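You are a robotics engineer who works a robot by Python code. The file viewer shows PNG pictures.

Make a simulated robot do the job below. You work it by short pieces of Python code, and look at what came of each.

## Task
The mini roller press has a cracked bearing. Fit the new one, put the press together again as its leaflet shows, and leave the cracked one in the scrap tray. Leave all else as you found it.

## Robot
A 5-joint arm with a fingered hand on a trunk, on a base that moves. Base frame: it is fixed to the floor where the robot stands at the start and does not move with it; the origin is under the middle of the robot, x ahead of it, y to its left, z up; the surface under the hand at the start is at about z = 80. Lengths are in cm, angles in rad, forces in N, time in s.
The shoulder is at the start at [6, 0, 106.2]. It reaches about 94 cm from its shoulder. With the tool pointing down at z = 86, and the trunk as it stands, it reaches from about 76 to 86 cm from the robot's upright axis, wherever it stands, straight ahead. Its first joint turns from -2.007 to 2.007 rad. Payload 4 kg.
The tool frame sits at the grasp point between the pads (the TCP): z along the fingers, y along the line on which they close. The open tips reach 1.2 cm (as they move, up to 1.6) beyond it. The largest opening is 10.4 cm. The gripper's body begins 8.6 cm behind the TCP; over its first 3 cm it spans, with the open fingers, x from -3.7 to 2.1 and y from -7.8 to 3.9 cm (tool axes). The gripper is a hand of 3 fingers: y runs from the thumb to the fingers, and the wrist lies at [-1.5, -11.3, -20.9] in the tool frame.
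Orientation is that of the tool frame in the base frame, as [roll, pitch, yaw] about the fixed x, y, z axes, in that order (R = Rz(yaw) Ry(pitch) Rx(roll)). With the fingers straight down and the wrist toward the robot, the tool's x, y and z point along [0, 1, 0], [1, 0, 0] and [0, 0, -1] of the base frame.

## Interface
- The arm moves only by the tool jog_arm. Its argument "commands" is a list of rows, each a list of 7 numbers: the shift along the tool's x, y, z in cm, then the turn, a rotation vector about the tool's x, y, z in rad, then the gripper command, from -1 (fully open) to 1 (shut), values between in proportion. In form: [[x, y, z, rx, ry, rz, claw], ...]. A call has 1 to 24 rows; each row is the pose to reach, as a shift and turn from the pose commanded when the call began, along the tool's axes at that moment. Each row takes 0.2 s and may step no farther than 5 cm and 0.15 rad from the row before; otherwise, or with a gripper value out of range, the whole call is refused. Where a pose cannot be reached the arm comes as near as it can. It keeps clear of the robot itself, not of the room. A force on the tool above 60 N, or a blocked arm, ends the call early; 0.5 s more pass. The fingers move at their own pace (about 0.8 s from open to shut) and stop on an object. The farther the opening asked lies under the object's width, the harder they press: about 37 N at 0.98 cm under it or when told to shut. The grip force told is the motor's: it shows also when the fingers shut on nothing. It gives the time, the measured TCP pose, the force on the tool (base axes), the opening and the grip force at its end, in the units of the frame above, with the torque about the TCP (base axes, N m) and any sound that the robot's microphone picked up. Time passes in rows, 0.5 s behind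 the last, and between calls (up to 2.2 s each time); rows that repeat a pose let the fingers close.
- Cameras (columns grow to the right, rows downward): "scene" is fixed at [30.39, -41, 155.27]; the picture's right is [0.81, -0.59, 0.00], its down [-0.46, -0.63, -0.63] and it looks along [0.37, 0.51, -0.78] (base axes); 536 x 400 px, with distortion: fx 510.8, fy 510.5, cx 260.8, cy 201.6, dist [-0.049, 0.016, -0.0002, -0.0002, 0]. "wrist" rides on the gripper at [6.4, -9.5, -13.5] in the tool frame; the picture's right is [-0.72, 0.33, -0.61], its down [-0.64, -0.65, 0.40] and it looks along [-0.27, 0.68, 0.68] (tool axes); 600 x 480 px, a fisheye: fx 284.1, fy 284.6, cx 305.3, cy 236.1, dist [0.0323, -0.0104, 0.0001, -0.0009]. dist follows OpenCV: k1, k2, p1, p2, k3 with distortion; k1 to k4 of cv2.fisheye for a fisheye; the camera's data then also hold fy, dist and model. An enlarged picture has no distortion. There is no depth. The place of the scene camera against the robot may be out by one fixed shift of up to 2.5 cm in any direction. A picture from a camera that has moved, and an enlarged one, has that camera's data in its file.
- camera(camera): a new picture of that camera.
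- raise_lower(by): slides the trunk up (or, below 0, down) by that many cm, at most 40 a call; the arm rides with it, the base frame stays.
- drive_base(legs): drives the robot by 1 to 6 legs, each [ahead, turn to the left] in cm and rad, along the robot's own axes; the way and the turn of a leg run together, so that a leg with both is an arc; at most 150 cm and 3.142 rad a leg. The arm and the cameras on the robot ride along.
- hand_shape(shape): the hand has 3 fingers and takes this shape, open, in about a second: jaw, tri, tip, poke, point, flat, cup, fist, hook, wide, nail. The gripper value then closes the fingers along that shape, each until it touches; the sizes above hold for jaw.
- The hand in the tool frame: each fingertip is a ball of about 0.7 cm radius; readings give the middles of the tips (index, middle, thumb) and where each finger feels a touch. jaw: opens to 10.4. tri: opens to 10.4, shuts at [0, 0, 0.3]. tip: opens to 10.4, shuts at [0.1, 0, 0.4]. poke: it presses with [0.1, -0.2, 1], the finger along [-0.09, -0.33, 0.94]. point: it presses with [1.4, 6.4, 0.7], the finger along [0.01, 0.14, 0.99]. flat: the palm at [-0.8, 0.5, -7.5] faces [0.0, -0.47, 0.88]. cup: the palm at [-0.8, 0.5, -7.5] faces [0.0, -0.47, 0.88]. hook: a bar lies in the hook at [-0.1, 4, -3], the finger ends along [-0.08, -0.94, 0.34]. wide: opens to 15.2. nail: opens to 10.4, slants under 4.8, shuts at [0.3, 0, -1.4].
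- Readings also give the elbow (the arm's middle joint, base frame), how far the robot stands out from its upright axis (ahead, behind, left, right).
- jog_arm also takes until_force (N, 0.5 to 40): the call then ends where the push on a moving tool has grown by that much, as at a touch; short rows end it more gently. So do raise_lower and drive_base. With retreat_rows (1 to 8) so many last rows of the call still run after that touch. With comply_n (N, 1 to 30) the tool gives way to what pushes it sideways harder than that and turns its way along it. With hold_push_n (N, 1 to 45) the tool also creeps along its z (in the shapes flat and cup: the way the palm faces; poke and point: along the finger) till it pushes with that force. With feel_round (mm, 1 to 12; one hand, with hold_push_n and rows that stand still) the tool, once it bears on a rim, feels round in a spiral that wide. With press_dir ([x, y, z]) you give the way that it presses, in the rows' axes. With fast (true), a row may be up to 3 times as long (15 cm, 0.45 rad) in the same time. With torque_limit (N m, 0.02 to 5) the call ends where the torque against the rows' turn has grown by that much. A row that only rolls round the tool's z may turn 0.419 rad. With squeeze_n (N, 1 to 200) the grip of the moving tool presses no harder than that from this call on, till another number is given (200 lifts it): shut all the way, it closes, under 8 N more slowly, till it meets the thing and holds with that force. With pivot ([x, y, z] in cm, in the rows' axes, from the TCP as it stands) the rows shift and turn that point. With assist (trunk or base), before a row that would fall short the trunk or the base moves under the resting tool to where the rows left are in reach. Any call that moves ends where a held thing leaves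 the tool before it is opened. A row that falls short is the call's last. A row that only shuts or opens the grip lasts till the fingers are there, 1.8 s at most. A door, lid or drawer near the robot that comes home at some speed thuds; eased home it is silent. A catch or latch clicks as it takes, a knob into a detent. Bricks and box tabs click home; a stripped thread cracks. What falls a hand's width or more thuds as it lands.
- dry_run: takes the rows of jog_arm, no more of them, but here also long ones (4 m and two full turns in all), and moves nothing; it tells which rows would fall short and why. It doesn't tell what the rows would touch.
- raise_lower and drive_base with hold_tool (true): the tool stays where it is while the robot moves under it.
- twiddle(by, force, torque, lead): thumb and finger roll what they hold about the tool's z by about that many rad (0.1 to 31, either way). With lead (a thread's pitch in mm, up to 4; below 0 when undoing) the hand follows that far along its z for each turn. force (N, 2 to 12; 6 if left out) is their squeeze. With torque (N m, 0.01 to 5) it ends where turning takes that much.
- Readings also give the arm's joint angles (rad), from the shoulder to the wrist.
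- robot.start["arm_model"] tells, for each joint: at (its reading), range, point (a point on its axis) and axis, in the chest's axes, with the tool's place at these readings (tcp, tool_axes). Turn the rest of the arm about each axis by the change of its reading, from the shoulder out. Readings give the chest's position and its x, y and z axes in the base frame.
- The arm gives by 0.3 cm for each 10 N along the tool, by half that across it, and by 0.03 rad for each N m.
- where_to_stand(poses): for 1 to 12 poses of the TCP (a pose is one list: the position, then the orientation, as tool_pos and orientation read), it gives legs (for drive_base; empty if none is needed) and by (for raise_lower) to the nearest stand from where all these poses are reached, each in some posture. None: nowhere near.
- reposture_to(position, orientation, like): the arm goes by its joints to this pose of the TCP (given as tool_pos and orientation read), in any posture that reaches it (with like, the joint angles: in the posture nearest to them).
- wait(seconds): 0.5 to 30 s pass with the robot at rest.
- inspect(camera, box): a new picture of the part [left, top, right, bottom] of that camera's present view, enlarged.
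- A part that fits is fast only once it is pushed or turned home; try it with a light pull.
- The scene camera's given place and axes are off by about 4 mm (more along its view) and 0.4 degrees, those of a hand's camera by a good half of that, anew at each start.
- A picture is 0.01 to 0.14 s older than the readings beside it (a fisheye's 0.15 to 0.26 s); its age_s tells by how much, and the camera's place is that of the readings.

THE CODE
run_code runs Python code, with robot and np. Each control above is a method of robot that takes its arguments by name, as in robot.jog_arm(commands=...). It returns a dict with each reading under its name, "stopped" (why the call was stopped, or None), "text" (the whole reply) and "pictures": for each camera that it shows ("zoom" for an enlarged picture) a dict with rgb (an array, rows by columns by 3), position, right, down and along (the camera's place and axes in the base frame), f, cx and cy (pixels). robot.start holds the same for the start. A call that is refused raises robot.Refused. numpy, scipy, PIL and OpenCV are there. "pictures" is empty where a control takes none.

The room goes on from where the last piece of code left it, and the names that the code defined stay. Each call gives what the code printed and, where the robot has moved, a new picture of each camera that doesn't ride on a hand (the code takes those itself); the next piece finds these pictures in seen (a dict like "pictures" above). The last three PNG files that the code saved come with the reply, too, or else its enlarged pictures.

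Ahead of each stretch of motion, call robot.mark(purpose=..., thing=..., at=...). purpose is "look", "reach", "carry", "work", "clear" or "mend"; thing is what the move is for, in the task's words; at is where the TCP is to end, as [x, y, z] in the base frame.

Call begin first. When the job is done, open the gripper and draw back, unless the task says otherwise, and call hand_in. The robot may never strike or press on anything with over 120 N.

Request:
begin()

```text
The code runs in /workdir/runs/start0.
clock: 0.0
tool_pos: [68.42, 1.66, 101.9]
orientation: [3.141, 0.0, 1.57]
contact_force: [-0.3, -0.2, 0.5]
wrist_torque: [0.01, -0.02, -0.02]
finger_gap: 10.35
finger_force: 0.0
shape: jaw
fingertips: [[0.57, 5.84, 0.3], [-1.0, 5.95, 0.43], [-0.08, -5.89, 0.23]]
joint angles: [-0.002, 0.433, 0.0, 1.604, 0.0, 0.459, 0.002]
elbow: [23.76, -0.03, 135.33]
trunk travel left (down, up): [-57.5, 41.5]
robot x, y, heading: [-0.13, 0.11, 0.005]
stands out: [75.9, 28.6, 32.6, 32.6]
chest position: [-0.04, 0.04, 106.19]
chest axes: [[1.0, 0.0, 0.0], [0.0, 1.0, -0.0001], [0.0, 0.0001, 1.0]]
at 0 s; pictures: scene
```

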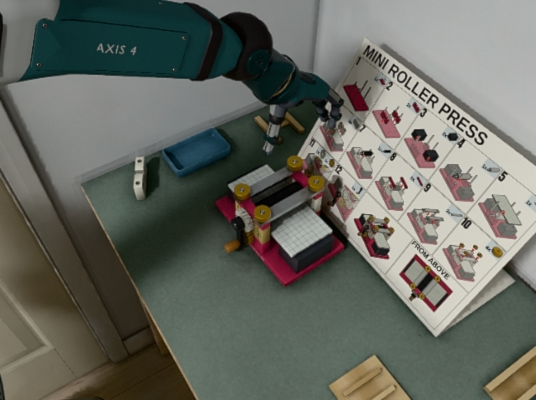

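```python
import numpy as np, cv2
from PIL import Image
print(robot.start.keys())
for k,v in robot.start.items():
    if k not in ('pictures',): print(k, v)
print({k:(v if k!='rgb' else v.shape) for k,v in robot.start['pictures']['scene'].items()})
def save(p,name,scale=1):
    im=Image.fromarray(p['rgb'])
    if scale!=1: im=im.resize((int(im.width*scale),int(im.height*scale)),Image.LANCZOS)
    im.save(name)
r=robot.inspect(camera='scene',box=[290,30,536,340])
print(r['text'])
save(r['pictures']['zoom'],'a.png')
print(r['pictures']['zoom']['rgb'].shape)
r=robot.inspect(camera='scene',box=[200,140,360,300])
save(r['pictures']['zoom'],'b.png')
r=robot.camera(camera='wrist')
save(r['pictures']['wrist'],'c.png',2)
print({k:(v if k!='rgb' else v.shape) for k,v in r['pictures']['wrist'].items()})
```

```text
dict_keys(['stopped', 'text', 'clock', 'tool_pos', 'orientation', 'contact_force', 'wrist_torque', 'finger_gap', 'finger_force', 'shape', 'fingertips', 'joint angles', 'elbow', 'trunk travel left (down, up)', 'robot x, y, heading', 'stands out', 'chest position', 'chest axes', 'pictures', 'arm_model'])
stopped None
text clock: 0.0
tool_pos: [68.42, 1.66, 101.9]
orientation: [3.141, 0.0, 1.57]
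contact_force: [-0.3, -0.2, 0.5]
wrist_torque: [0.01, -0.02, -0.02]
finger_gap: 10.35
finger_force: 0.0
shape: jaw
fingertips: [[0.57, 5.84, 0.3], [-1.0, 5.95, 0.43], [-0.08, -5.89, 0.23]]
joint angles: [-0.002, 0.433, 0.0, 1.604, 0.0, 0.459, 0.002]
elbow: [23.76, -0.03, 135.33]
trunk travel left (down, up): [-57.5, 41.5]
robot x, y, heading: [-0.13, 0.11, 0.005]
stands out: [75.9, 28.6, 32.6, 32.6]
chest position: [-0.04, 0.04, 106.19]
chest axes: [[1.0, 0.0, 0.0], [0.0, 1.0, -0.0001], [0.0, 0.0001, 1.0]]
clock 0.0
tool_pos [68.42, 1.66, 101.9]
orientation [3.141, 0.0, 1.57]
contact_force [-0.3, -0.2, 0.5]
wrist_torque [0.01, -0.02, -0.02]
finger_gap 10.35
finger_force 0.0
shape jaw
fingertips [[0.57, 5.84, 0.3], [-1.0, 5.95, 0.43], [-0.08, -5.89, 0.23]]
joint angles [-0.002, 0.433, 0.0, 1.604, 0.0, 0.459, 0.002]
elbow [23.76, -0.03, 135.33]
trunk travel left (down, up) [-57.5, 41.5]
robot x, y, heading [-0.13, 0.11, 0.005]
stands out [75.9, 28.6, 32.6, 32.6]
chest position [-0.04, 0.04, 106.19]
chest axes [[1.0, 0.0, 0.0], [0.0, 1.0, -0.0001], [0.0, 0.0001, 1.0]]
arm_model {'at': [-0.00122, 0.43267, 0.0, 1.60361, 0.0, 0.45955, 0.00105], 'range': [[-1.95477, 1.95477], [-0.31416, 2.70526], [0.0, 0.0], [0.03491, 2.56563], [0.0, 0.0], [-2.00713, 2.00713], [-3.00197, 3.00197]], 'point': [[6.0, -0.01, -9.99], [6.0, -0.01, 0.01], [10.26, 0.0, 9.25], [23.62, 0.01, 29.25], [35.43, 0.03, 27.5], [56.98, 0.06, 16.67], [61.2, 0.06, 11.08]], 'axis': [[0.0, 0.0001, -1.0], [-0.0013, 1.0, 0.0001], [0.0, 0.0, 0.0], [-0.0013, 1.0, 0.0001], [0.0, 0.0, 0.0], [-0.0013, 1.0, 0.0001], [0.6019, 0.0008, -0.7986]], 'slides': [False, False, False, False, False, False, False], 'tcp': [68.33, 1.59, -4.25], 'tool_axes': [[-0.0005, 1.0, 0.0007], [1.0, 0.0005, 0.0001], [0.0001, 0.0007, -1.0]]}
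{'position': array([ 30.39, -41.  , 155.27]), 'right': array([ 0.8075, -0.5899,  0.    ]), 'down': array([-0.4589, -0.6282, -0.6283]), 'along': array([ 0.3706,  0.5073, -0.778 ]), 'f': 510.8, 'cx': 260.8, 'cy': 201.6, 'fy': 510.5, 'dist': array([-0.049 ,  0.016 , -0.0002, -0.0002,  0.    ]), 'model': 'radial', 'age_s': 0.024, 'rgb': (400, 536, 3)}
1.25 times; it has an f, cx and cy of its own
(396, 536, 3)
{'position': array([ 58.79,   8.11, 115.57]), 'right': array([ 0.3266, -0.7198,  0.6125]), 'down': array([-0.6527, -0.6405, -0.4046]), 'along': array([ 0.6836, -0.2677, -0.679 ]), 'f': 284.1, 'cx': 305.3, 'cy': 236.1, 'fy': 284.6, 'dist': array([ 0.0323, -0.0104,  0.0001, -0.0009]), 'model': 'fisheye', 'age_s': 0.162, 'rgb': (480, 600, 3)}
at 0 s; pictures: a.png, b.png, c.png
```

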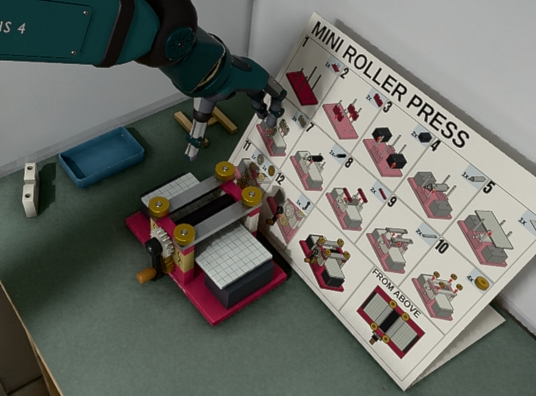

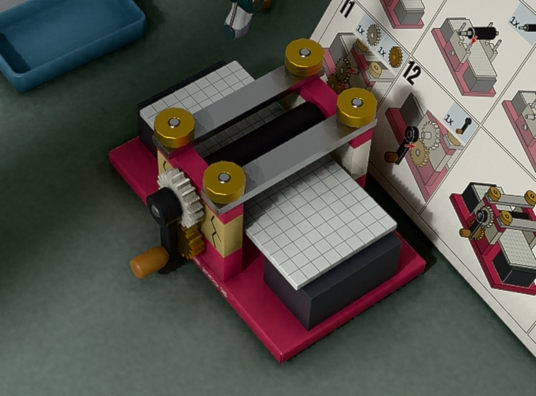

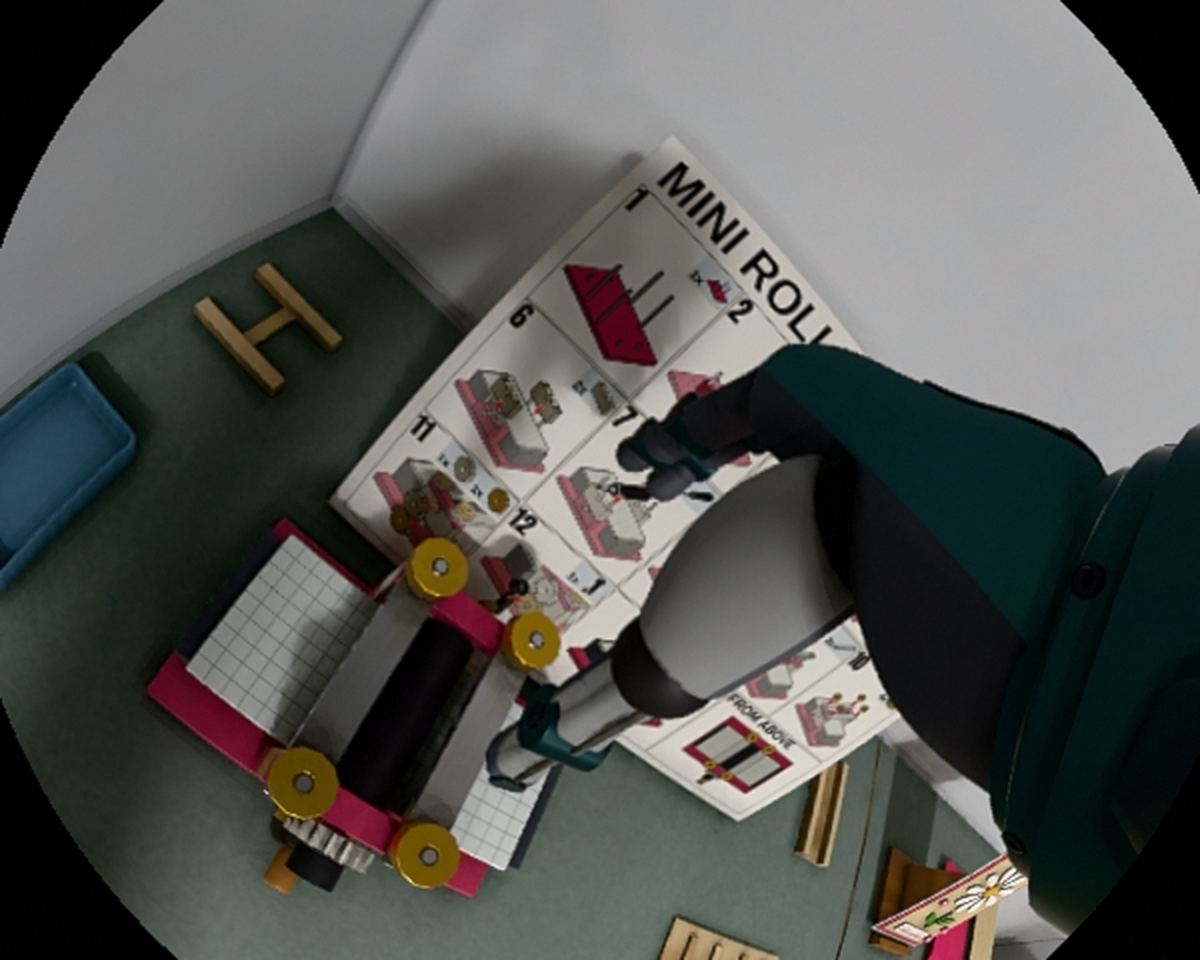

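```python
def zoom(cam,box,name=None,scale=2):
    r=robot.inspect(camera=cam,box=box)
    p=r['pictures']['zoom']
    if name: save(p,name,scale)
    return p
z1=zoom('scene',[335,55,425,145],'a.png')
z2=zoom('scene',[395,110,485,200],'b.png')
z3=zoom('scene',[446,150,536,250],'c.png')
print(z1['rgb'].shape)
```

```text
(396, 536, 3)
at 0 s; pictures: a.png, b.png, c.png
```

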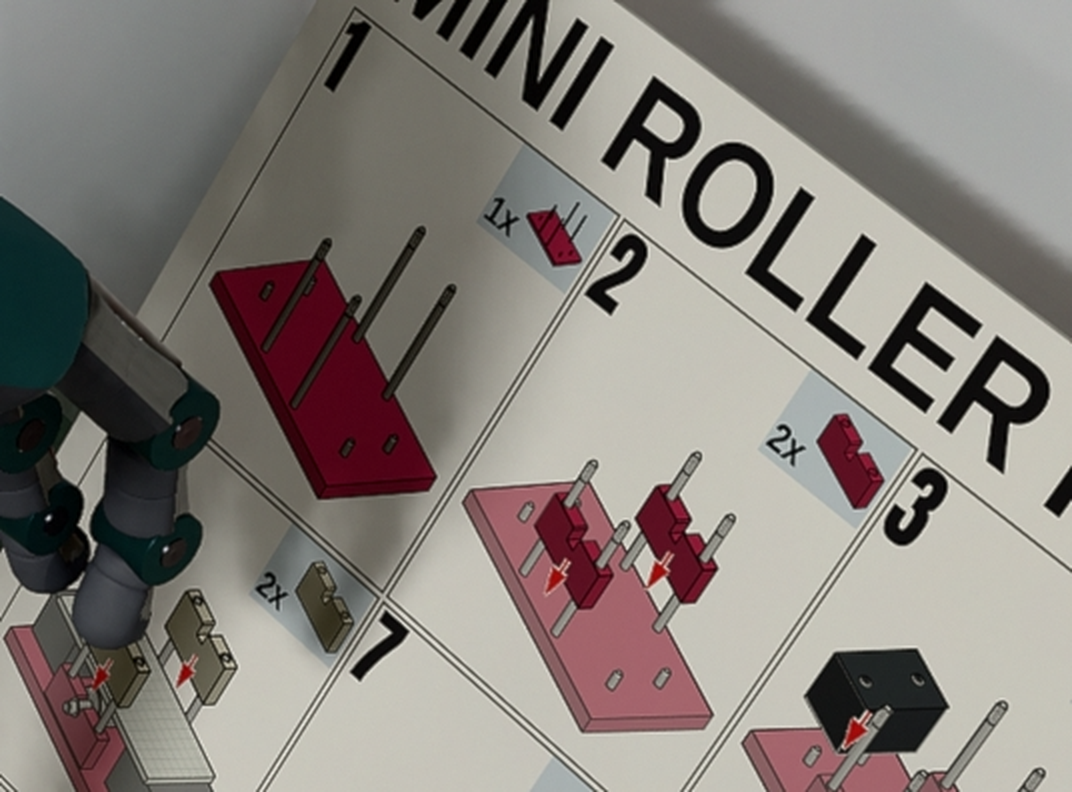

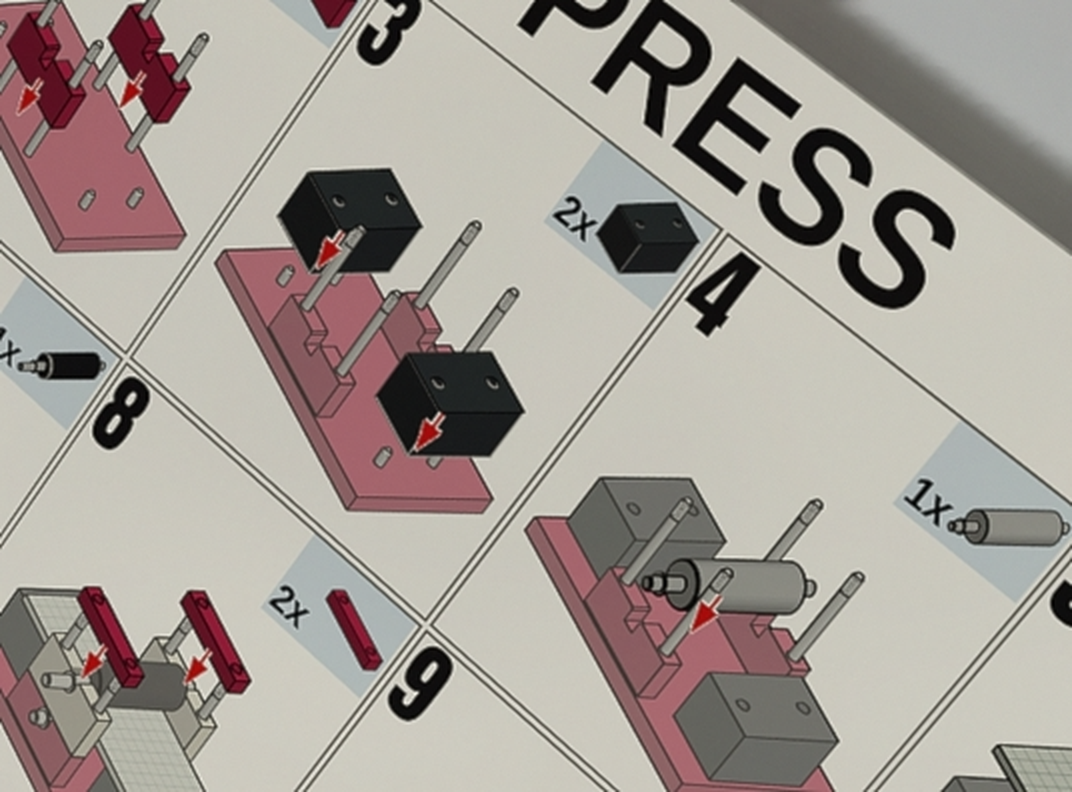

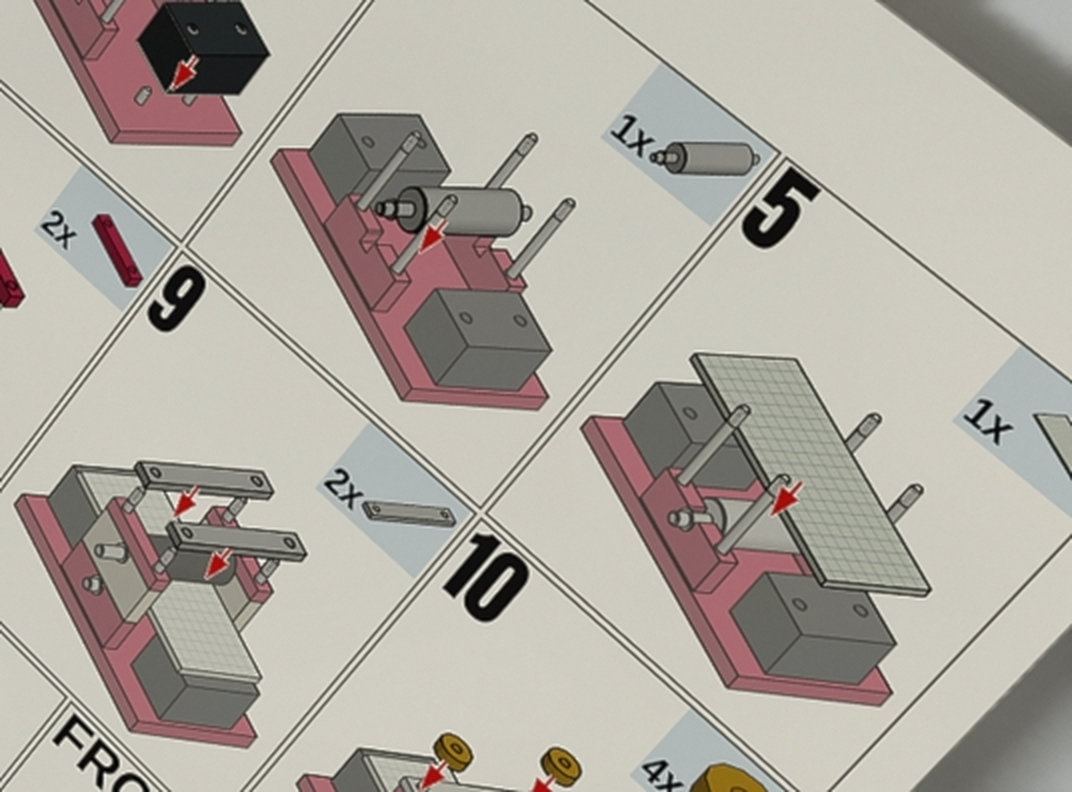

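```python
z1=zoom('scene',[315,115,405,182],'a.png')
z2=zoom('scene',[300,150,390,225],'b.png')
z3=zoom('scene',[345,200,435,275],'c.png')
```

```text
at 0 s; pictures: a.png, b.png, c.png
```

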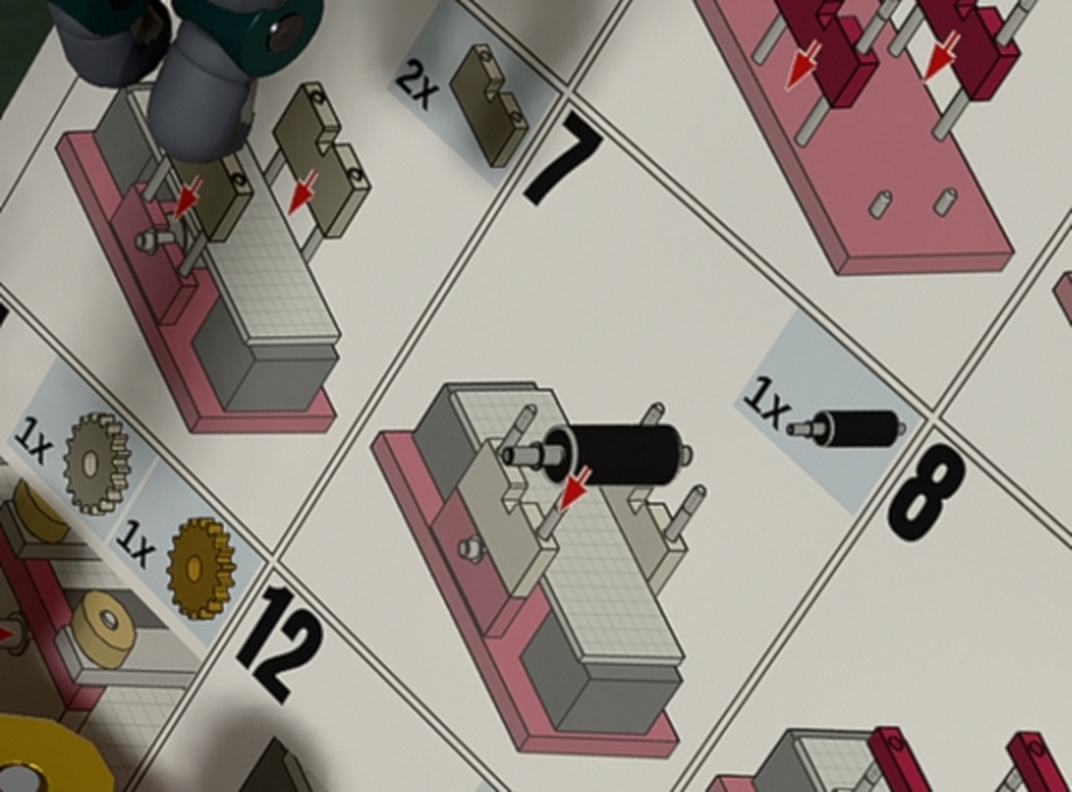

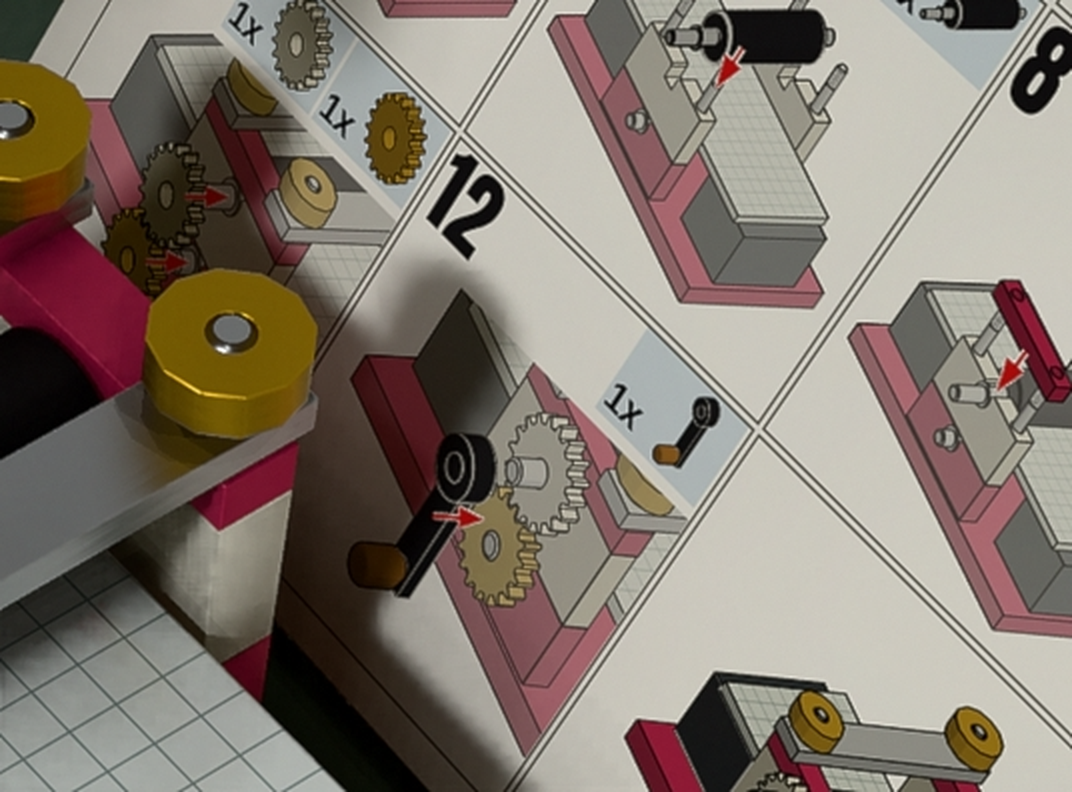

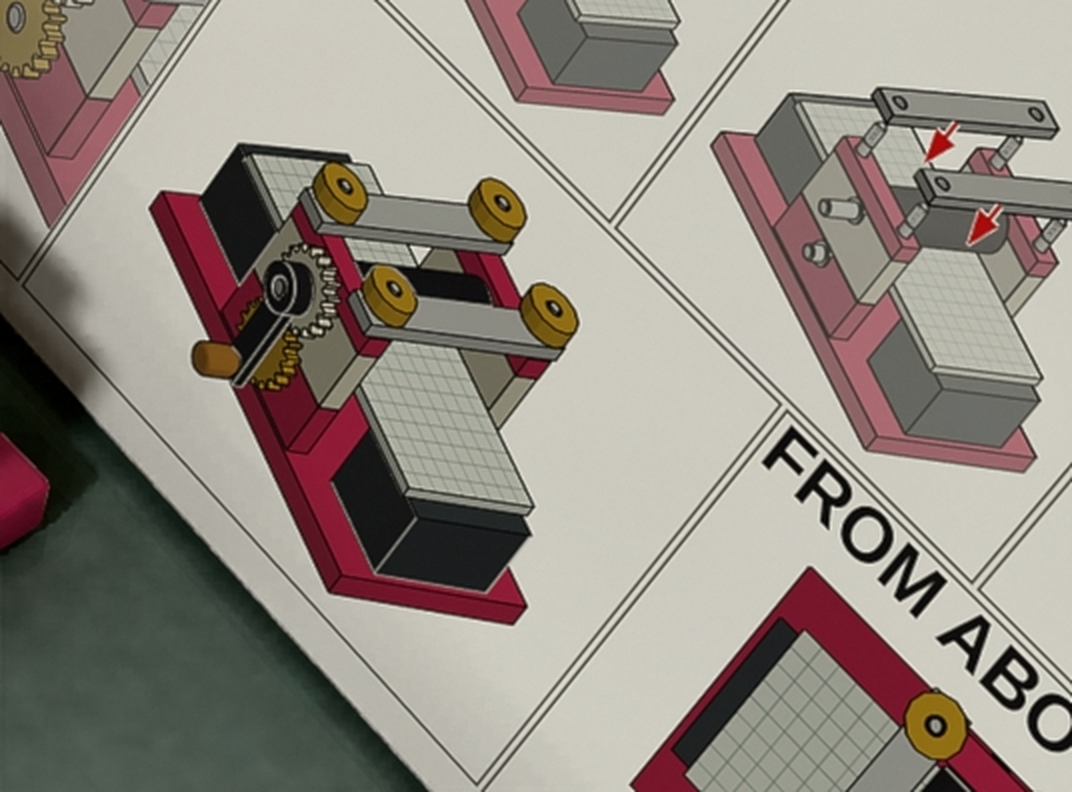

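```python
z1=zoom('scene',[385,235,475,320],'a.png')
z2=zoom('scene',[425,225,515,292],'b.png')
z3=zoom('scene',[370,160,460,245],'c.png')
```

```text
at 0 s; pictures: a.png, b.png, c.png
```

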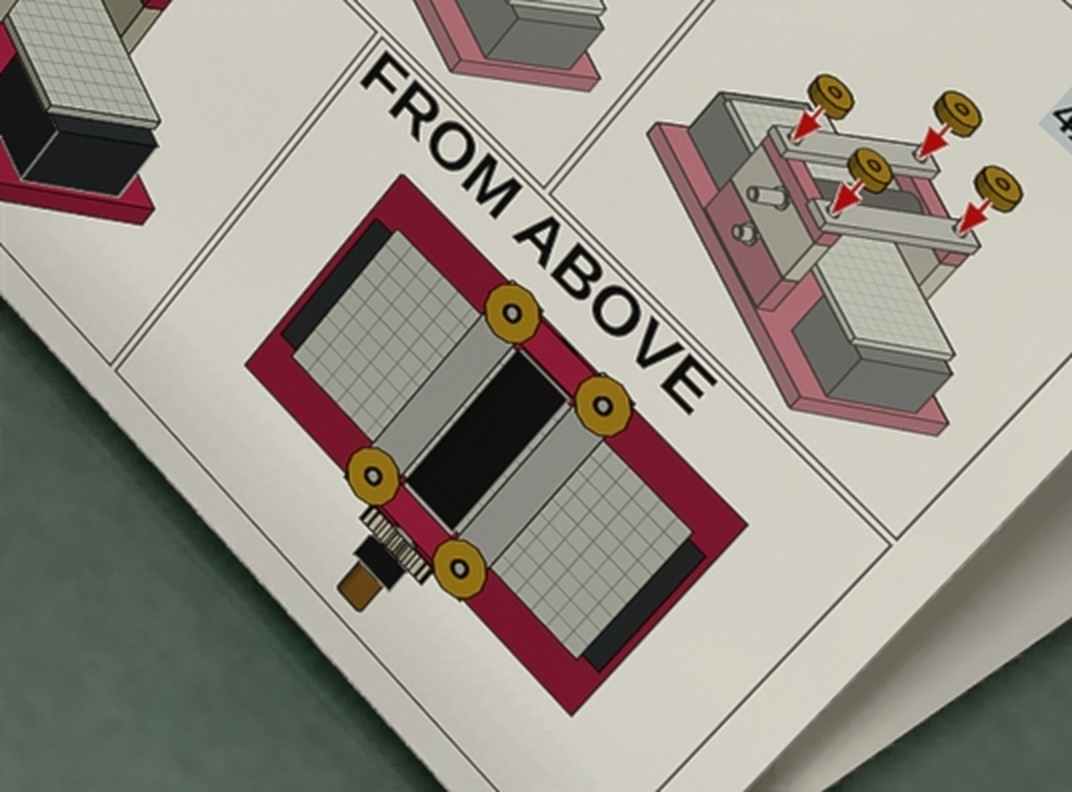

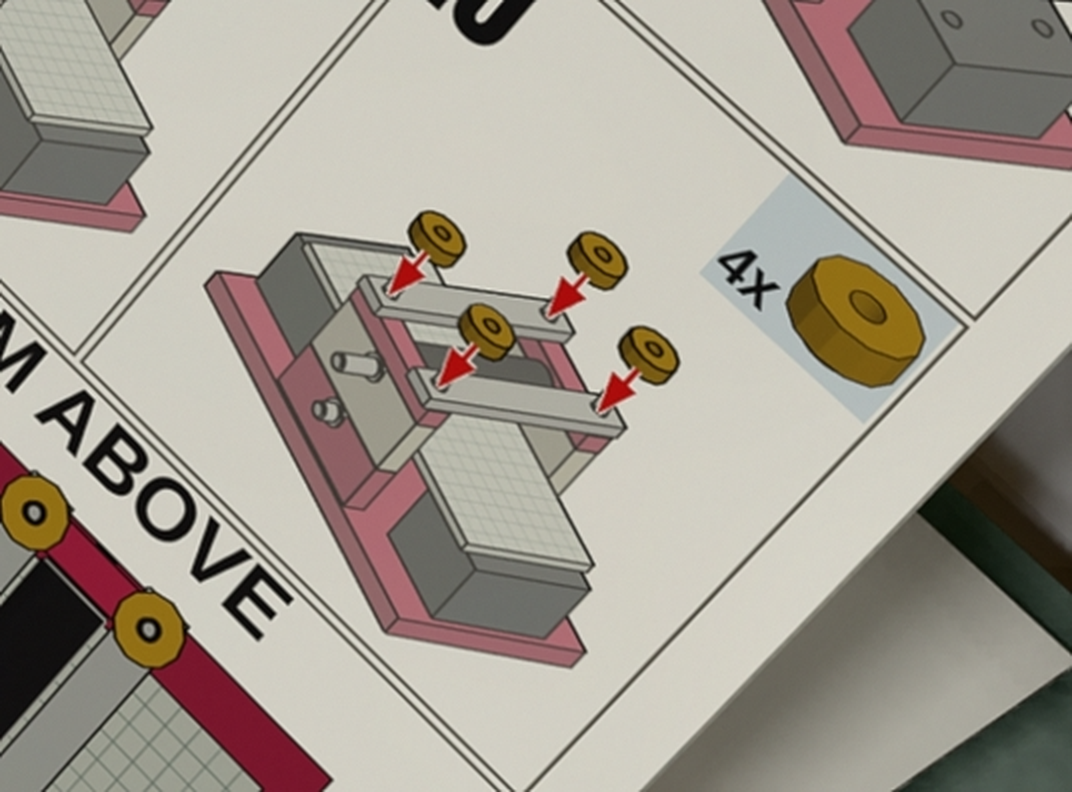

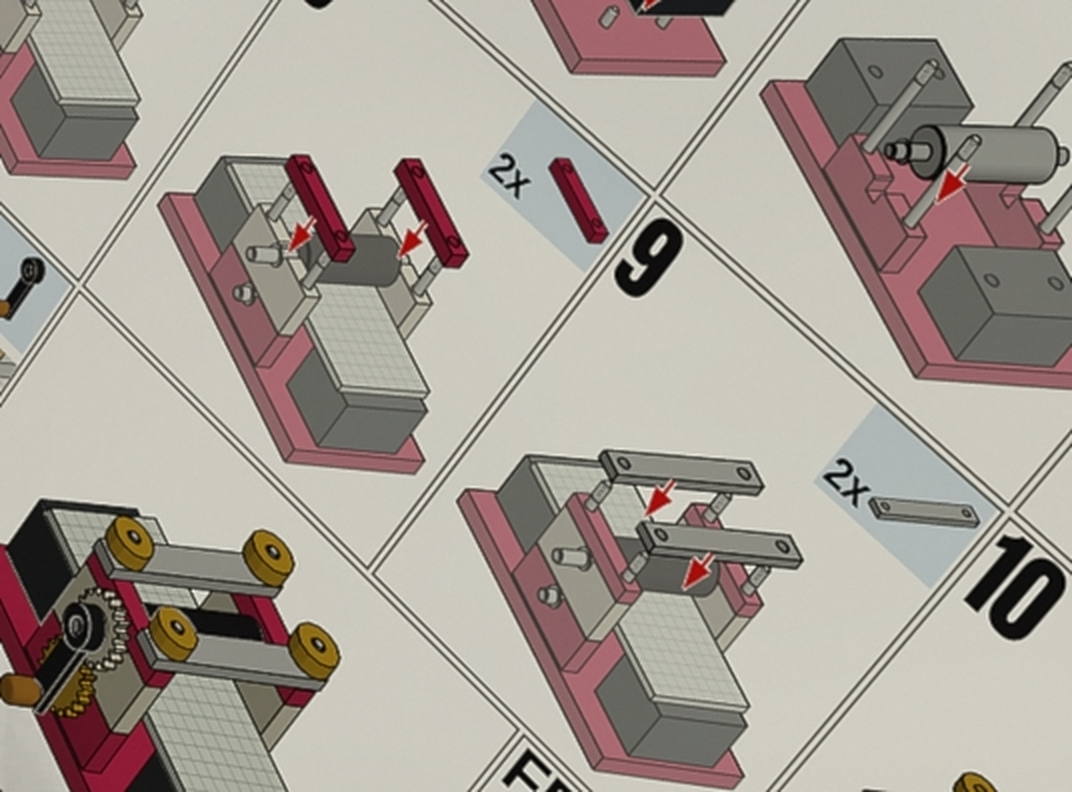

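```python
z1=zoom('scene',[215,190,305,262],'a.png')
z2=zoom('scene',[255,150,345,217],'b.png')
z3=zoom('scene',[105,140,195,207],'c.png')
```

```text
at 0 s; pictures: a.png, b.png, c.png
```

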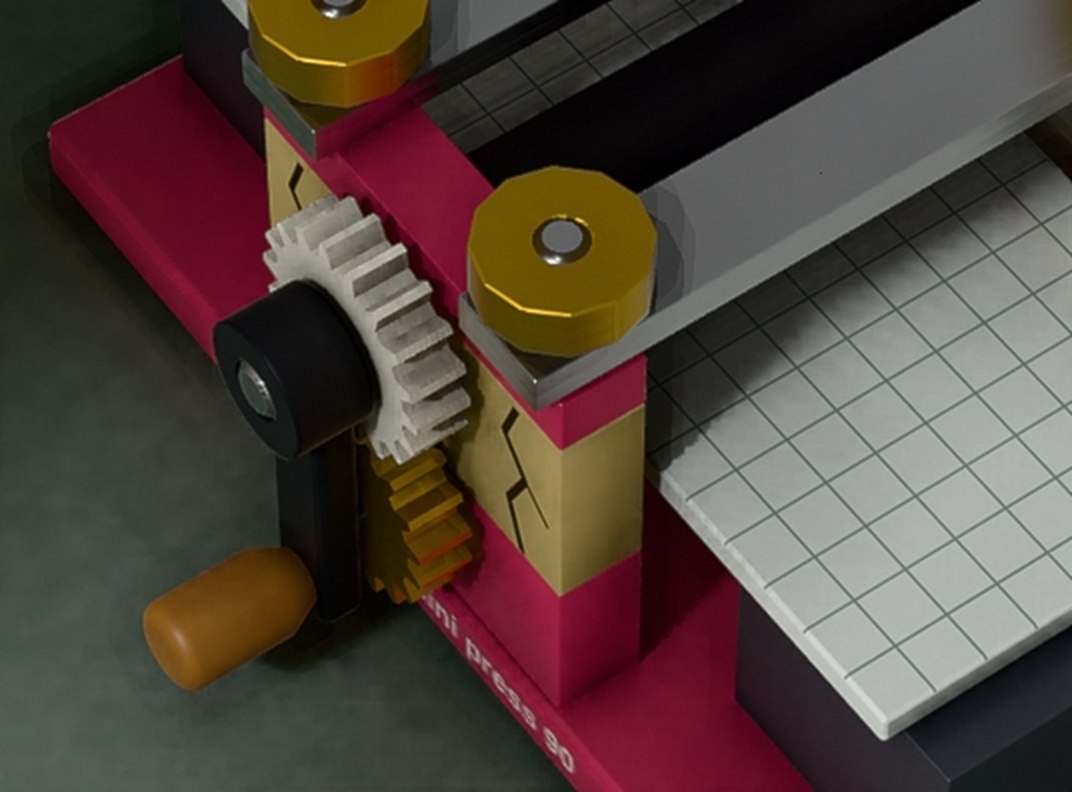

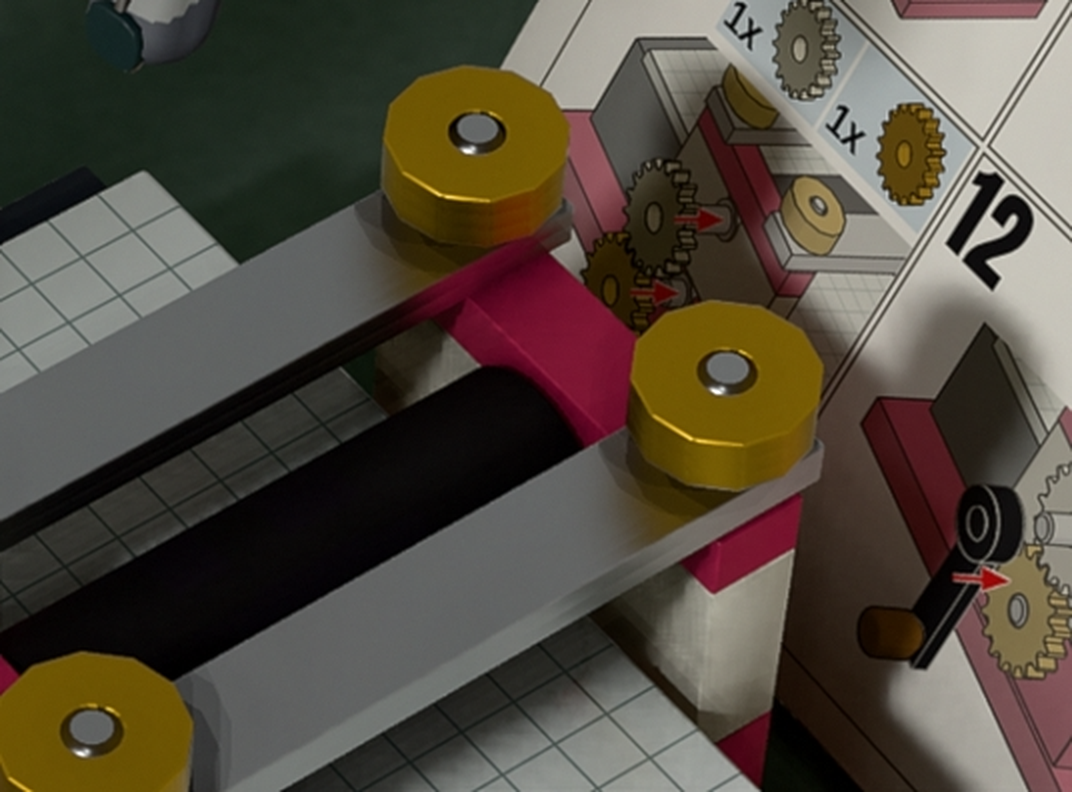

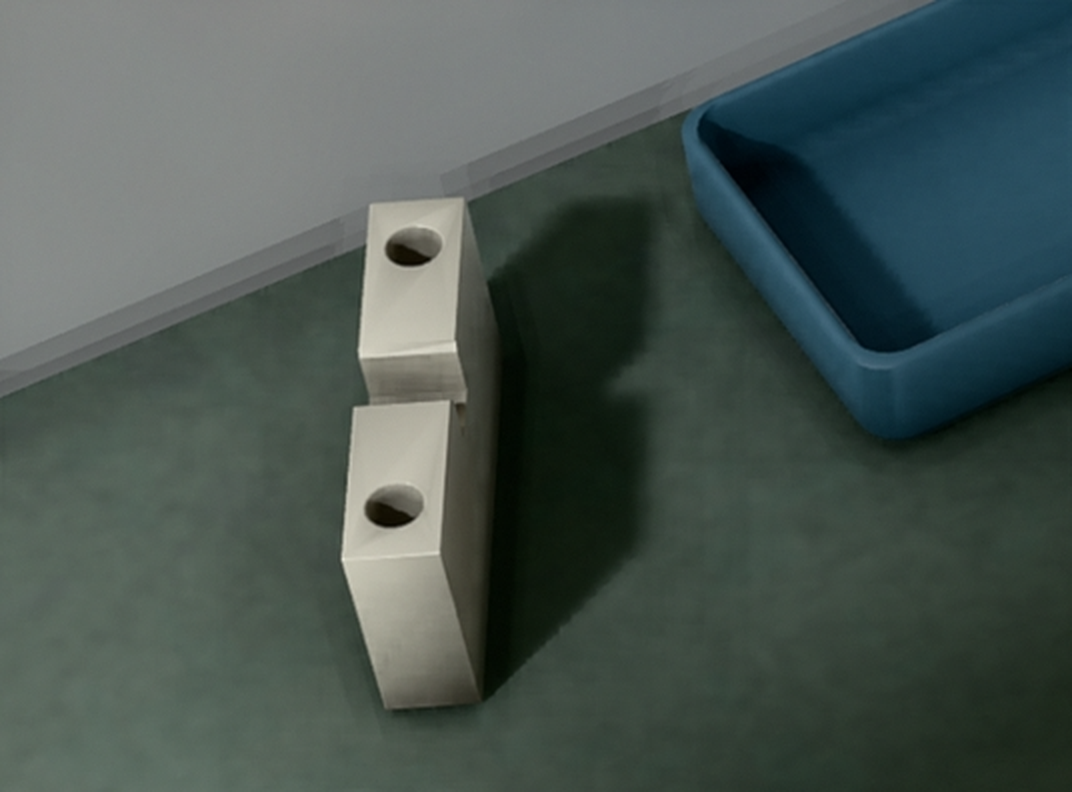

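```python
z1=zoom('scene',[230,90,320,157],'a.png')
z2=zoom('scene',[320,333,420,400],'b.png')
z3=zoom('scene',[446,333,536,400],'c.png')
```

```text
at 0 s; pictures: a.png, b.png, c.png
```

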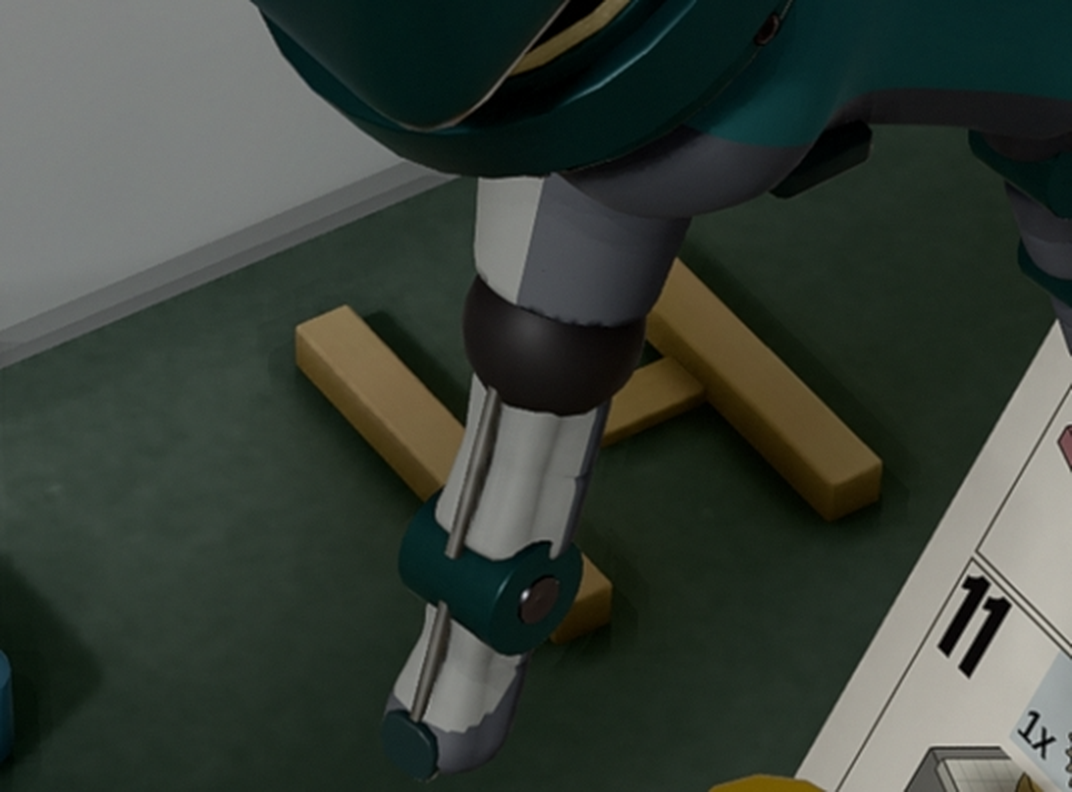

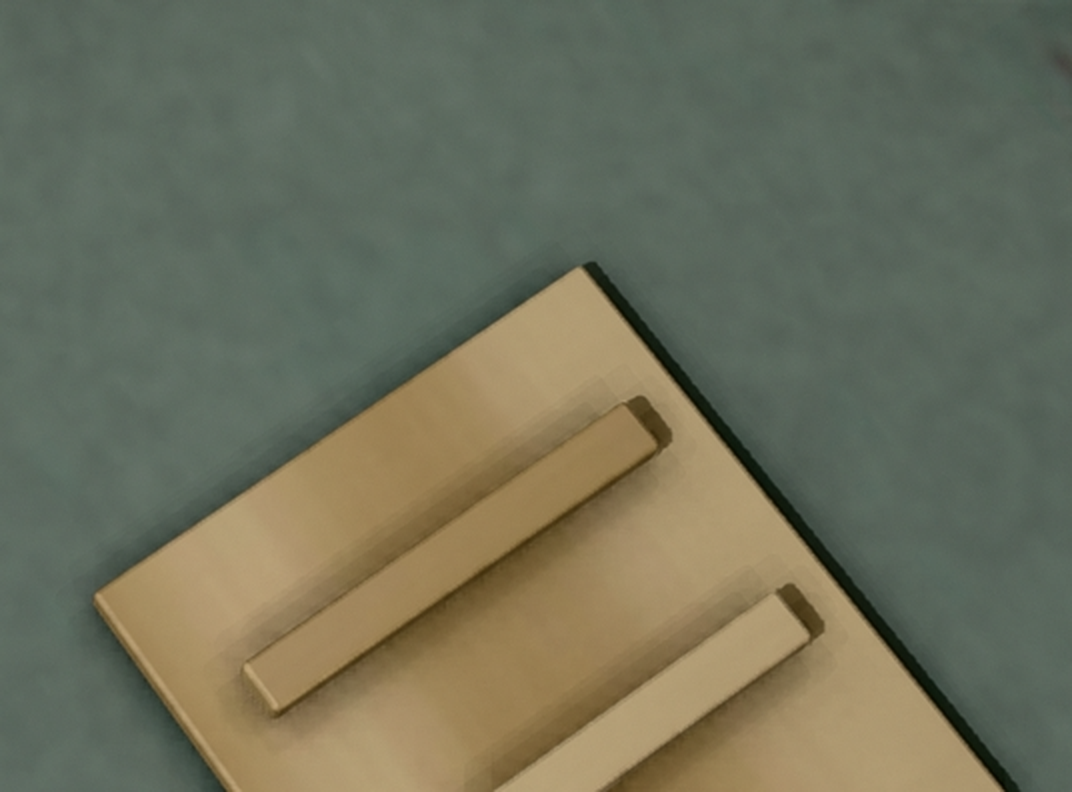

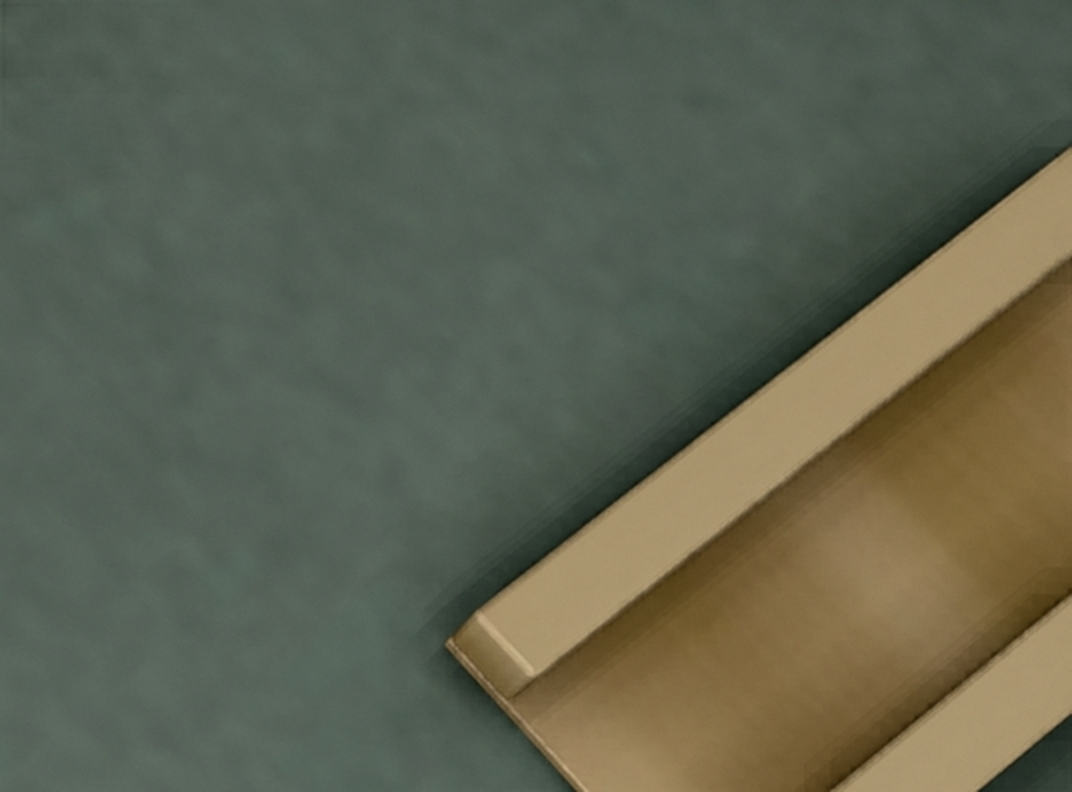

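```python
z1=zoom('wrist',[60,250,300,470],'a.png')
z2=zoom('wrist',[320,360,540,480],'b.png')
z3=zoom('wrist',[80,110,200,210],'c.png')
print({k:(v if k!='rgb' else v.shape) for k,v in z1.items()})
```

```text
{'position': array([ 58.79,   8.11, 115.57]), 'right': array([ 0.3266, -0.7198,  0.6125]), 'down': array([-0.6527, -0.6405, -0.4046]), 'along': array([ 0.6836, -0.2677, -0.679 ]), 'f': 282.2, 'cx': 605.1, 'cy': -5.5, 'age_s': 0.162, 'rgb': (600, 600, 3)}
at 0 s; pictures: a.png, b.png, c.png
```

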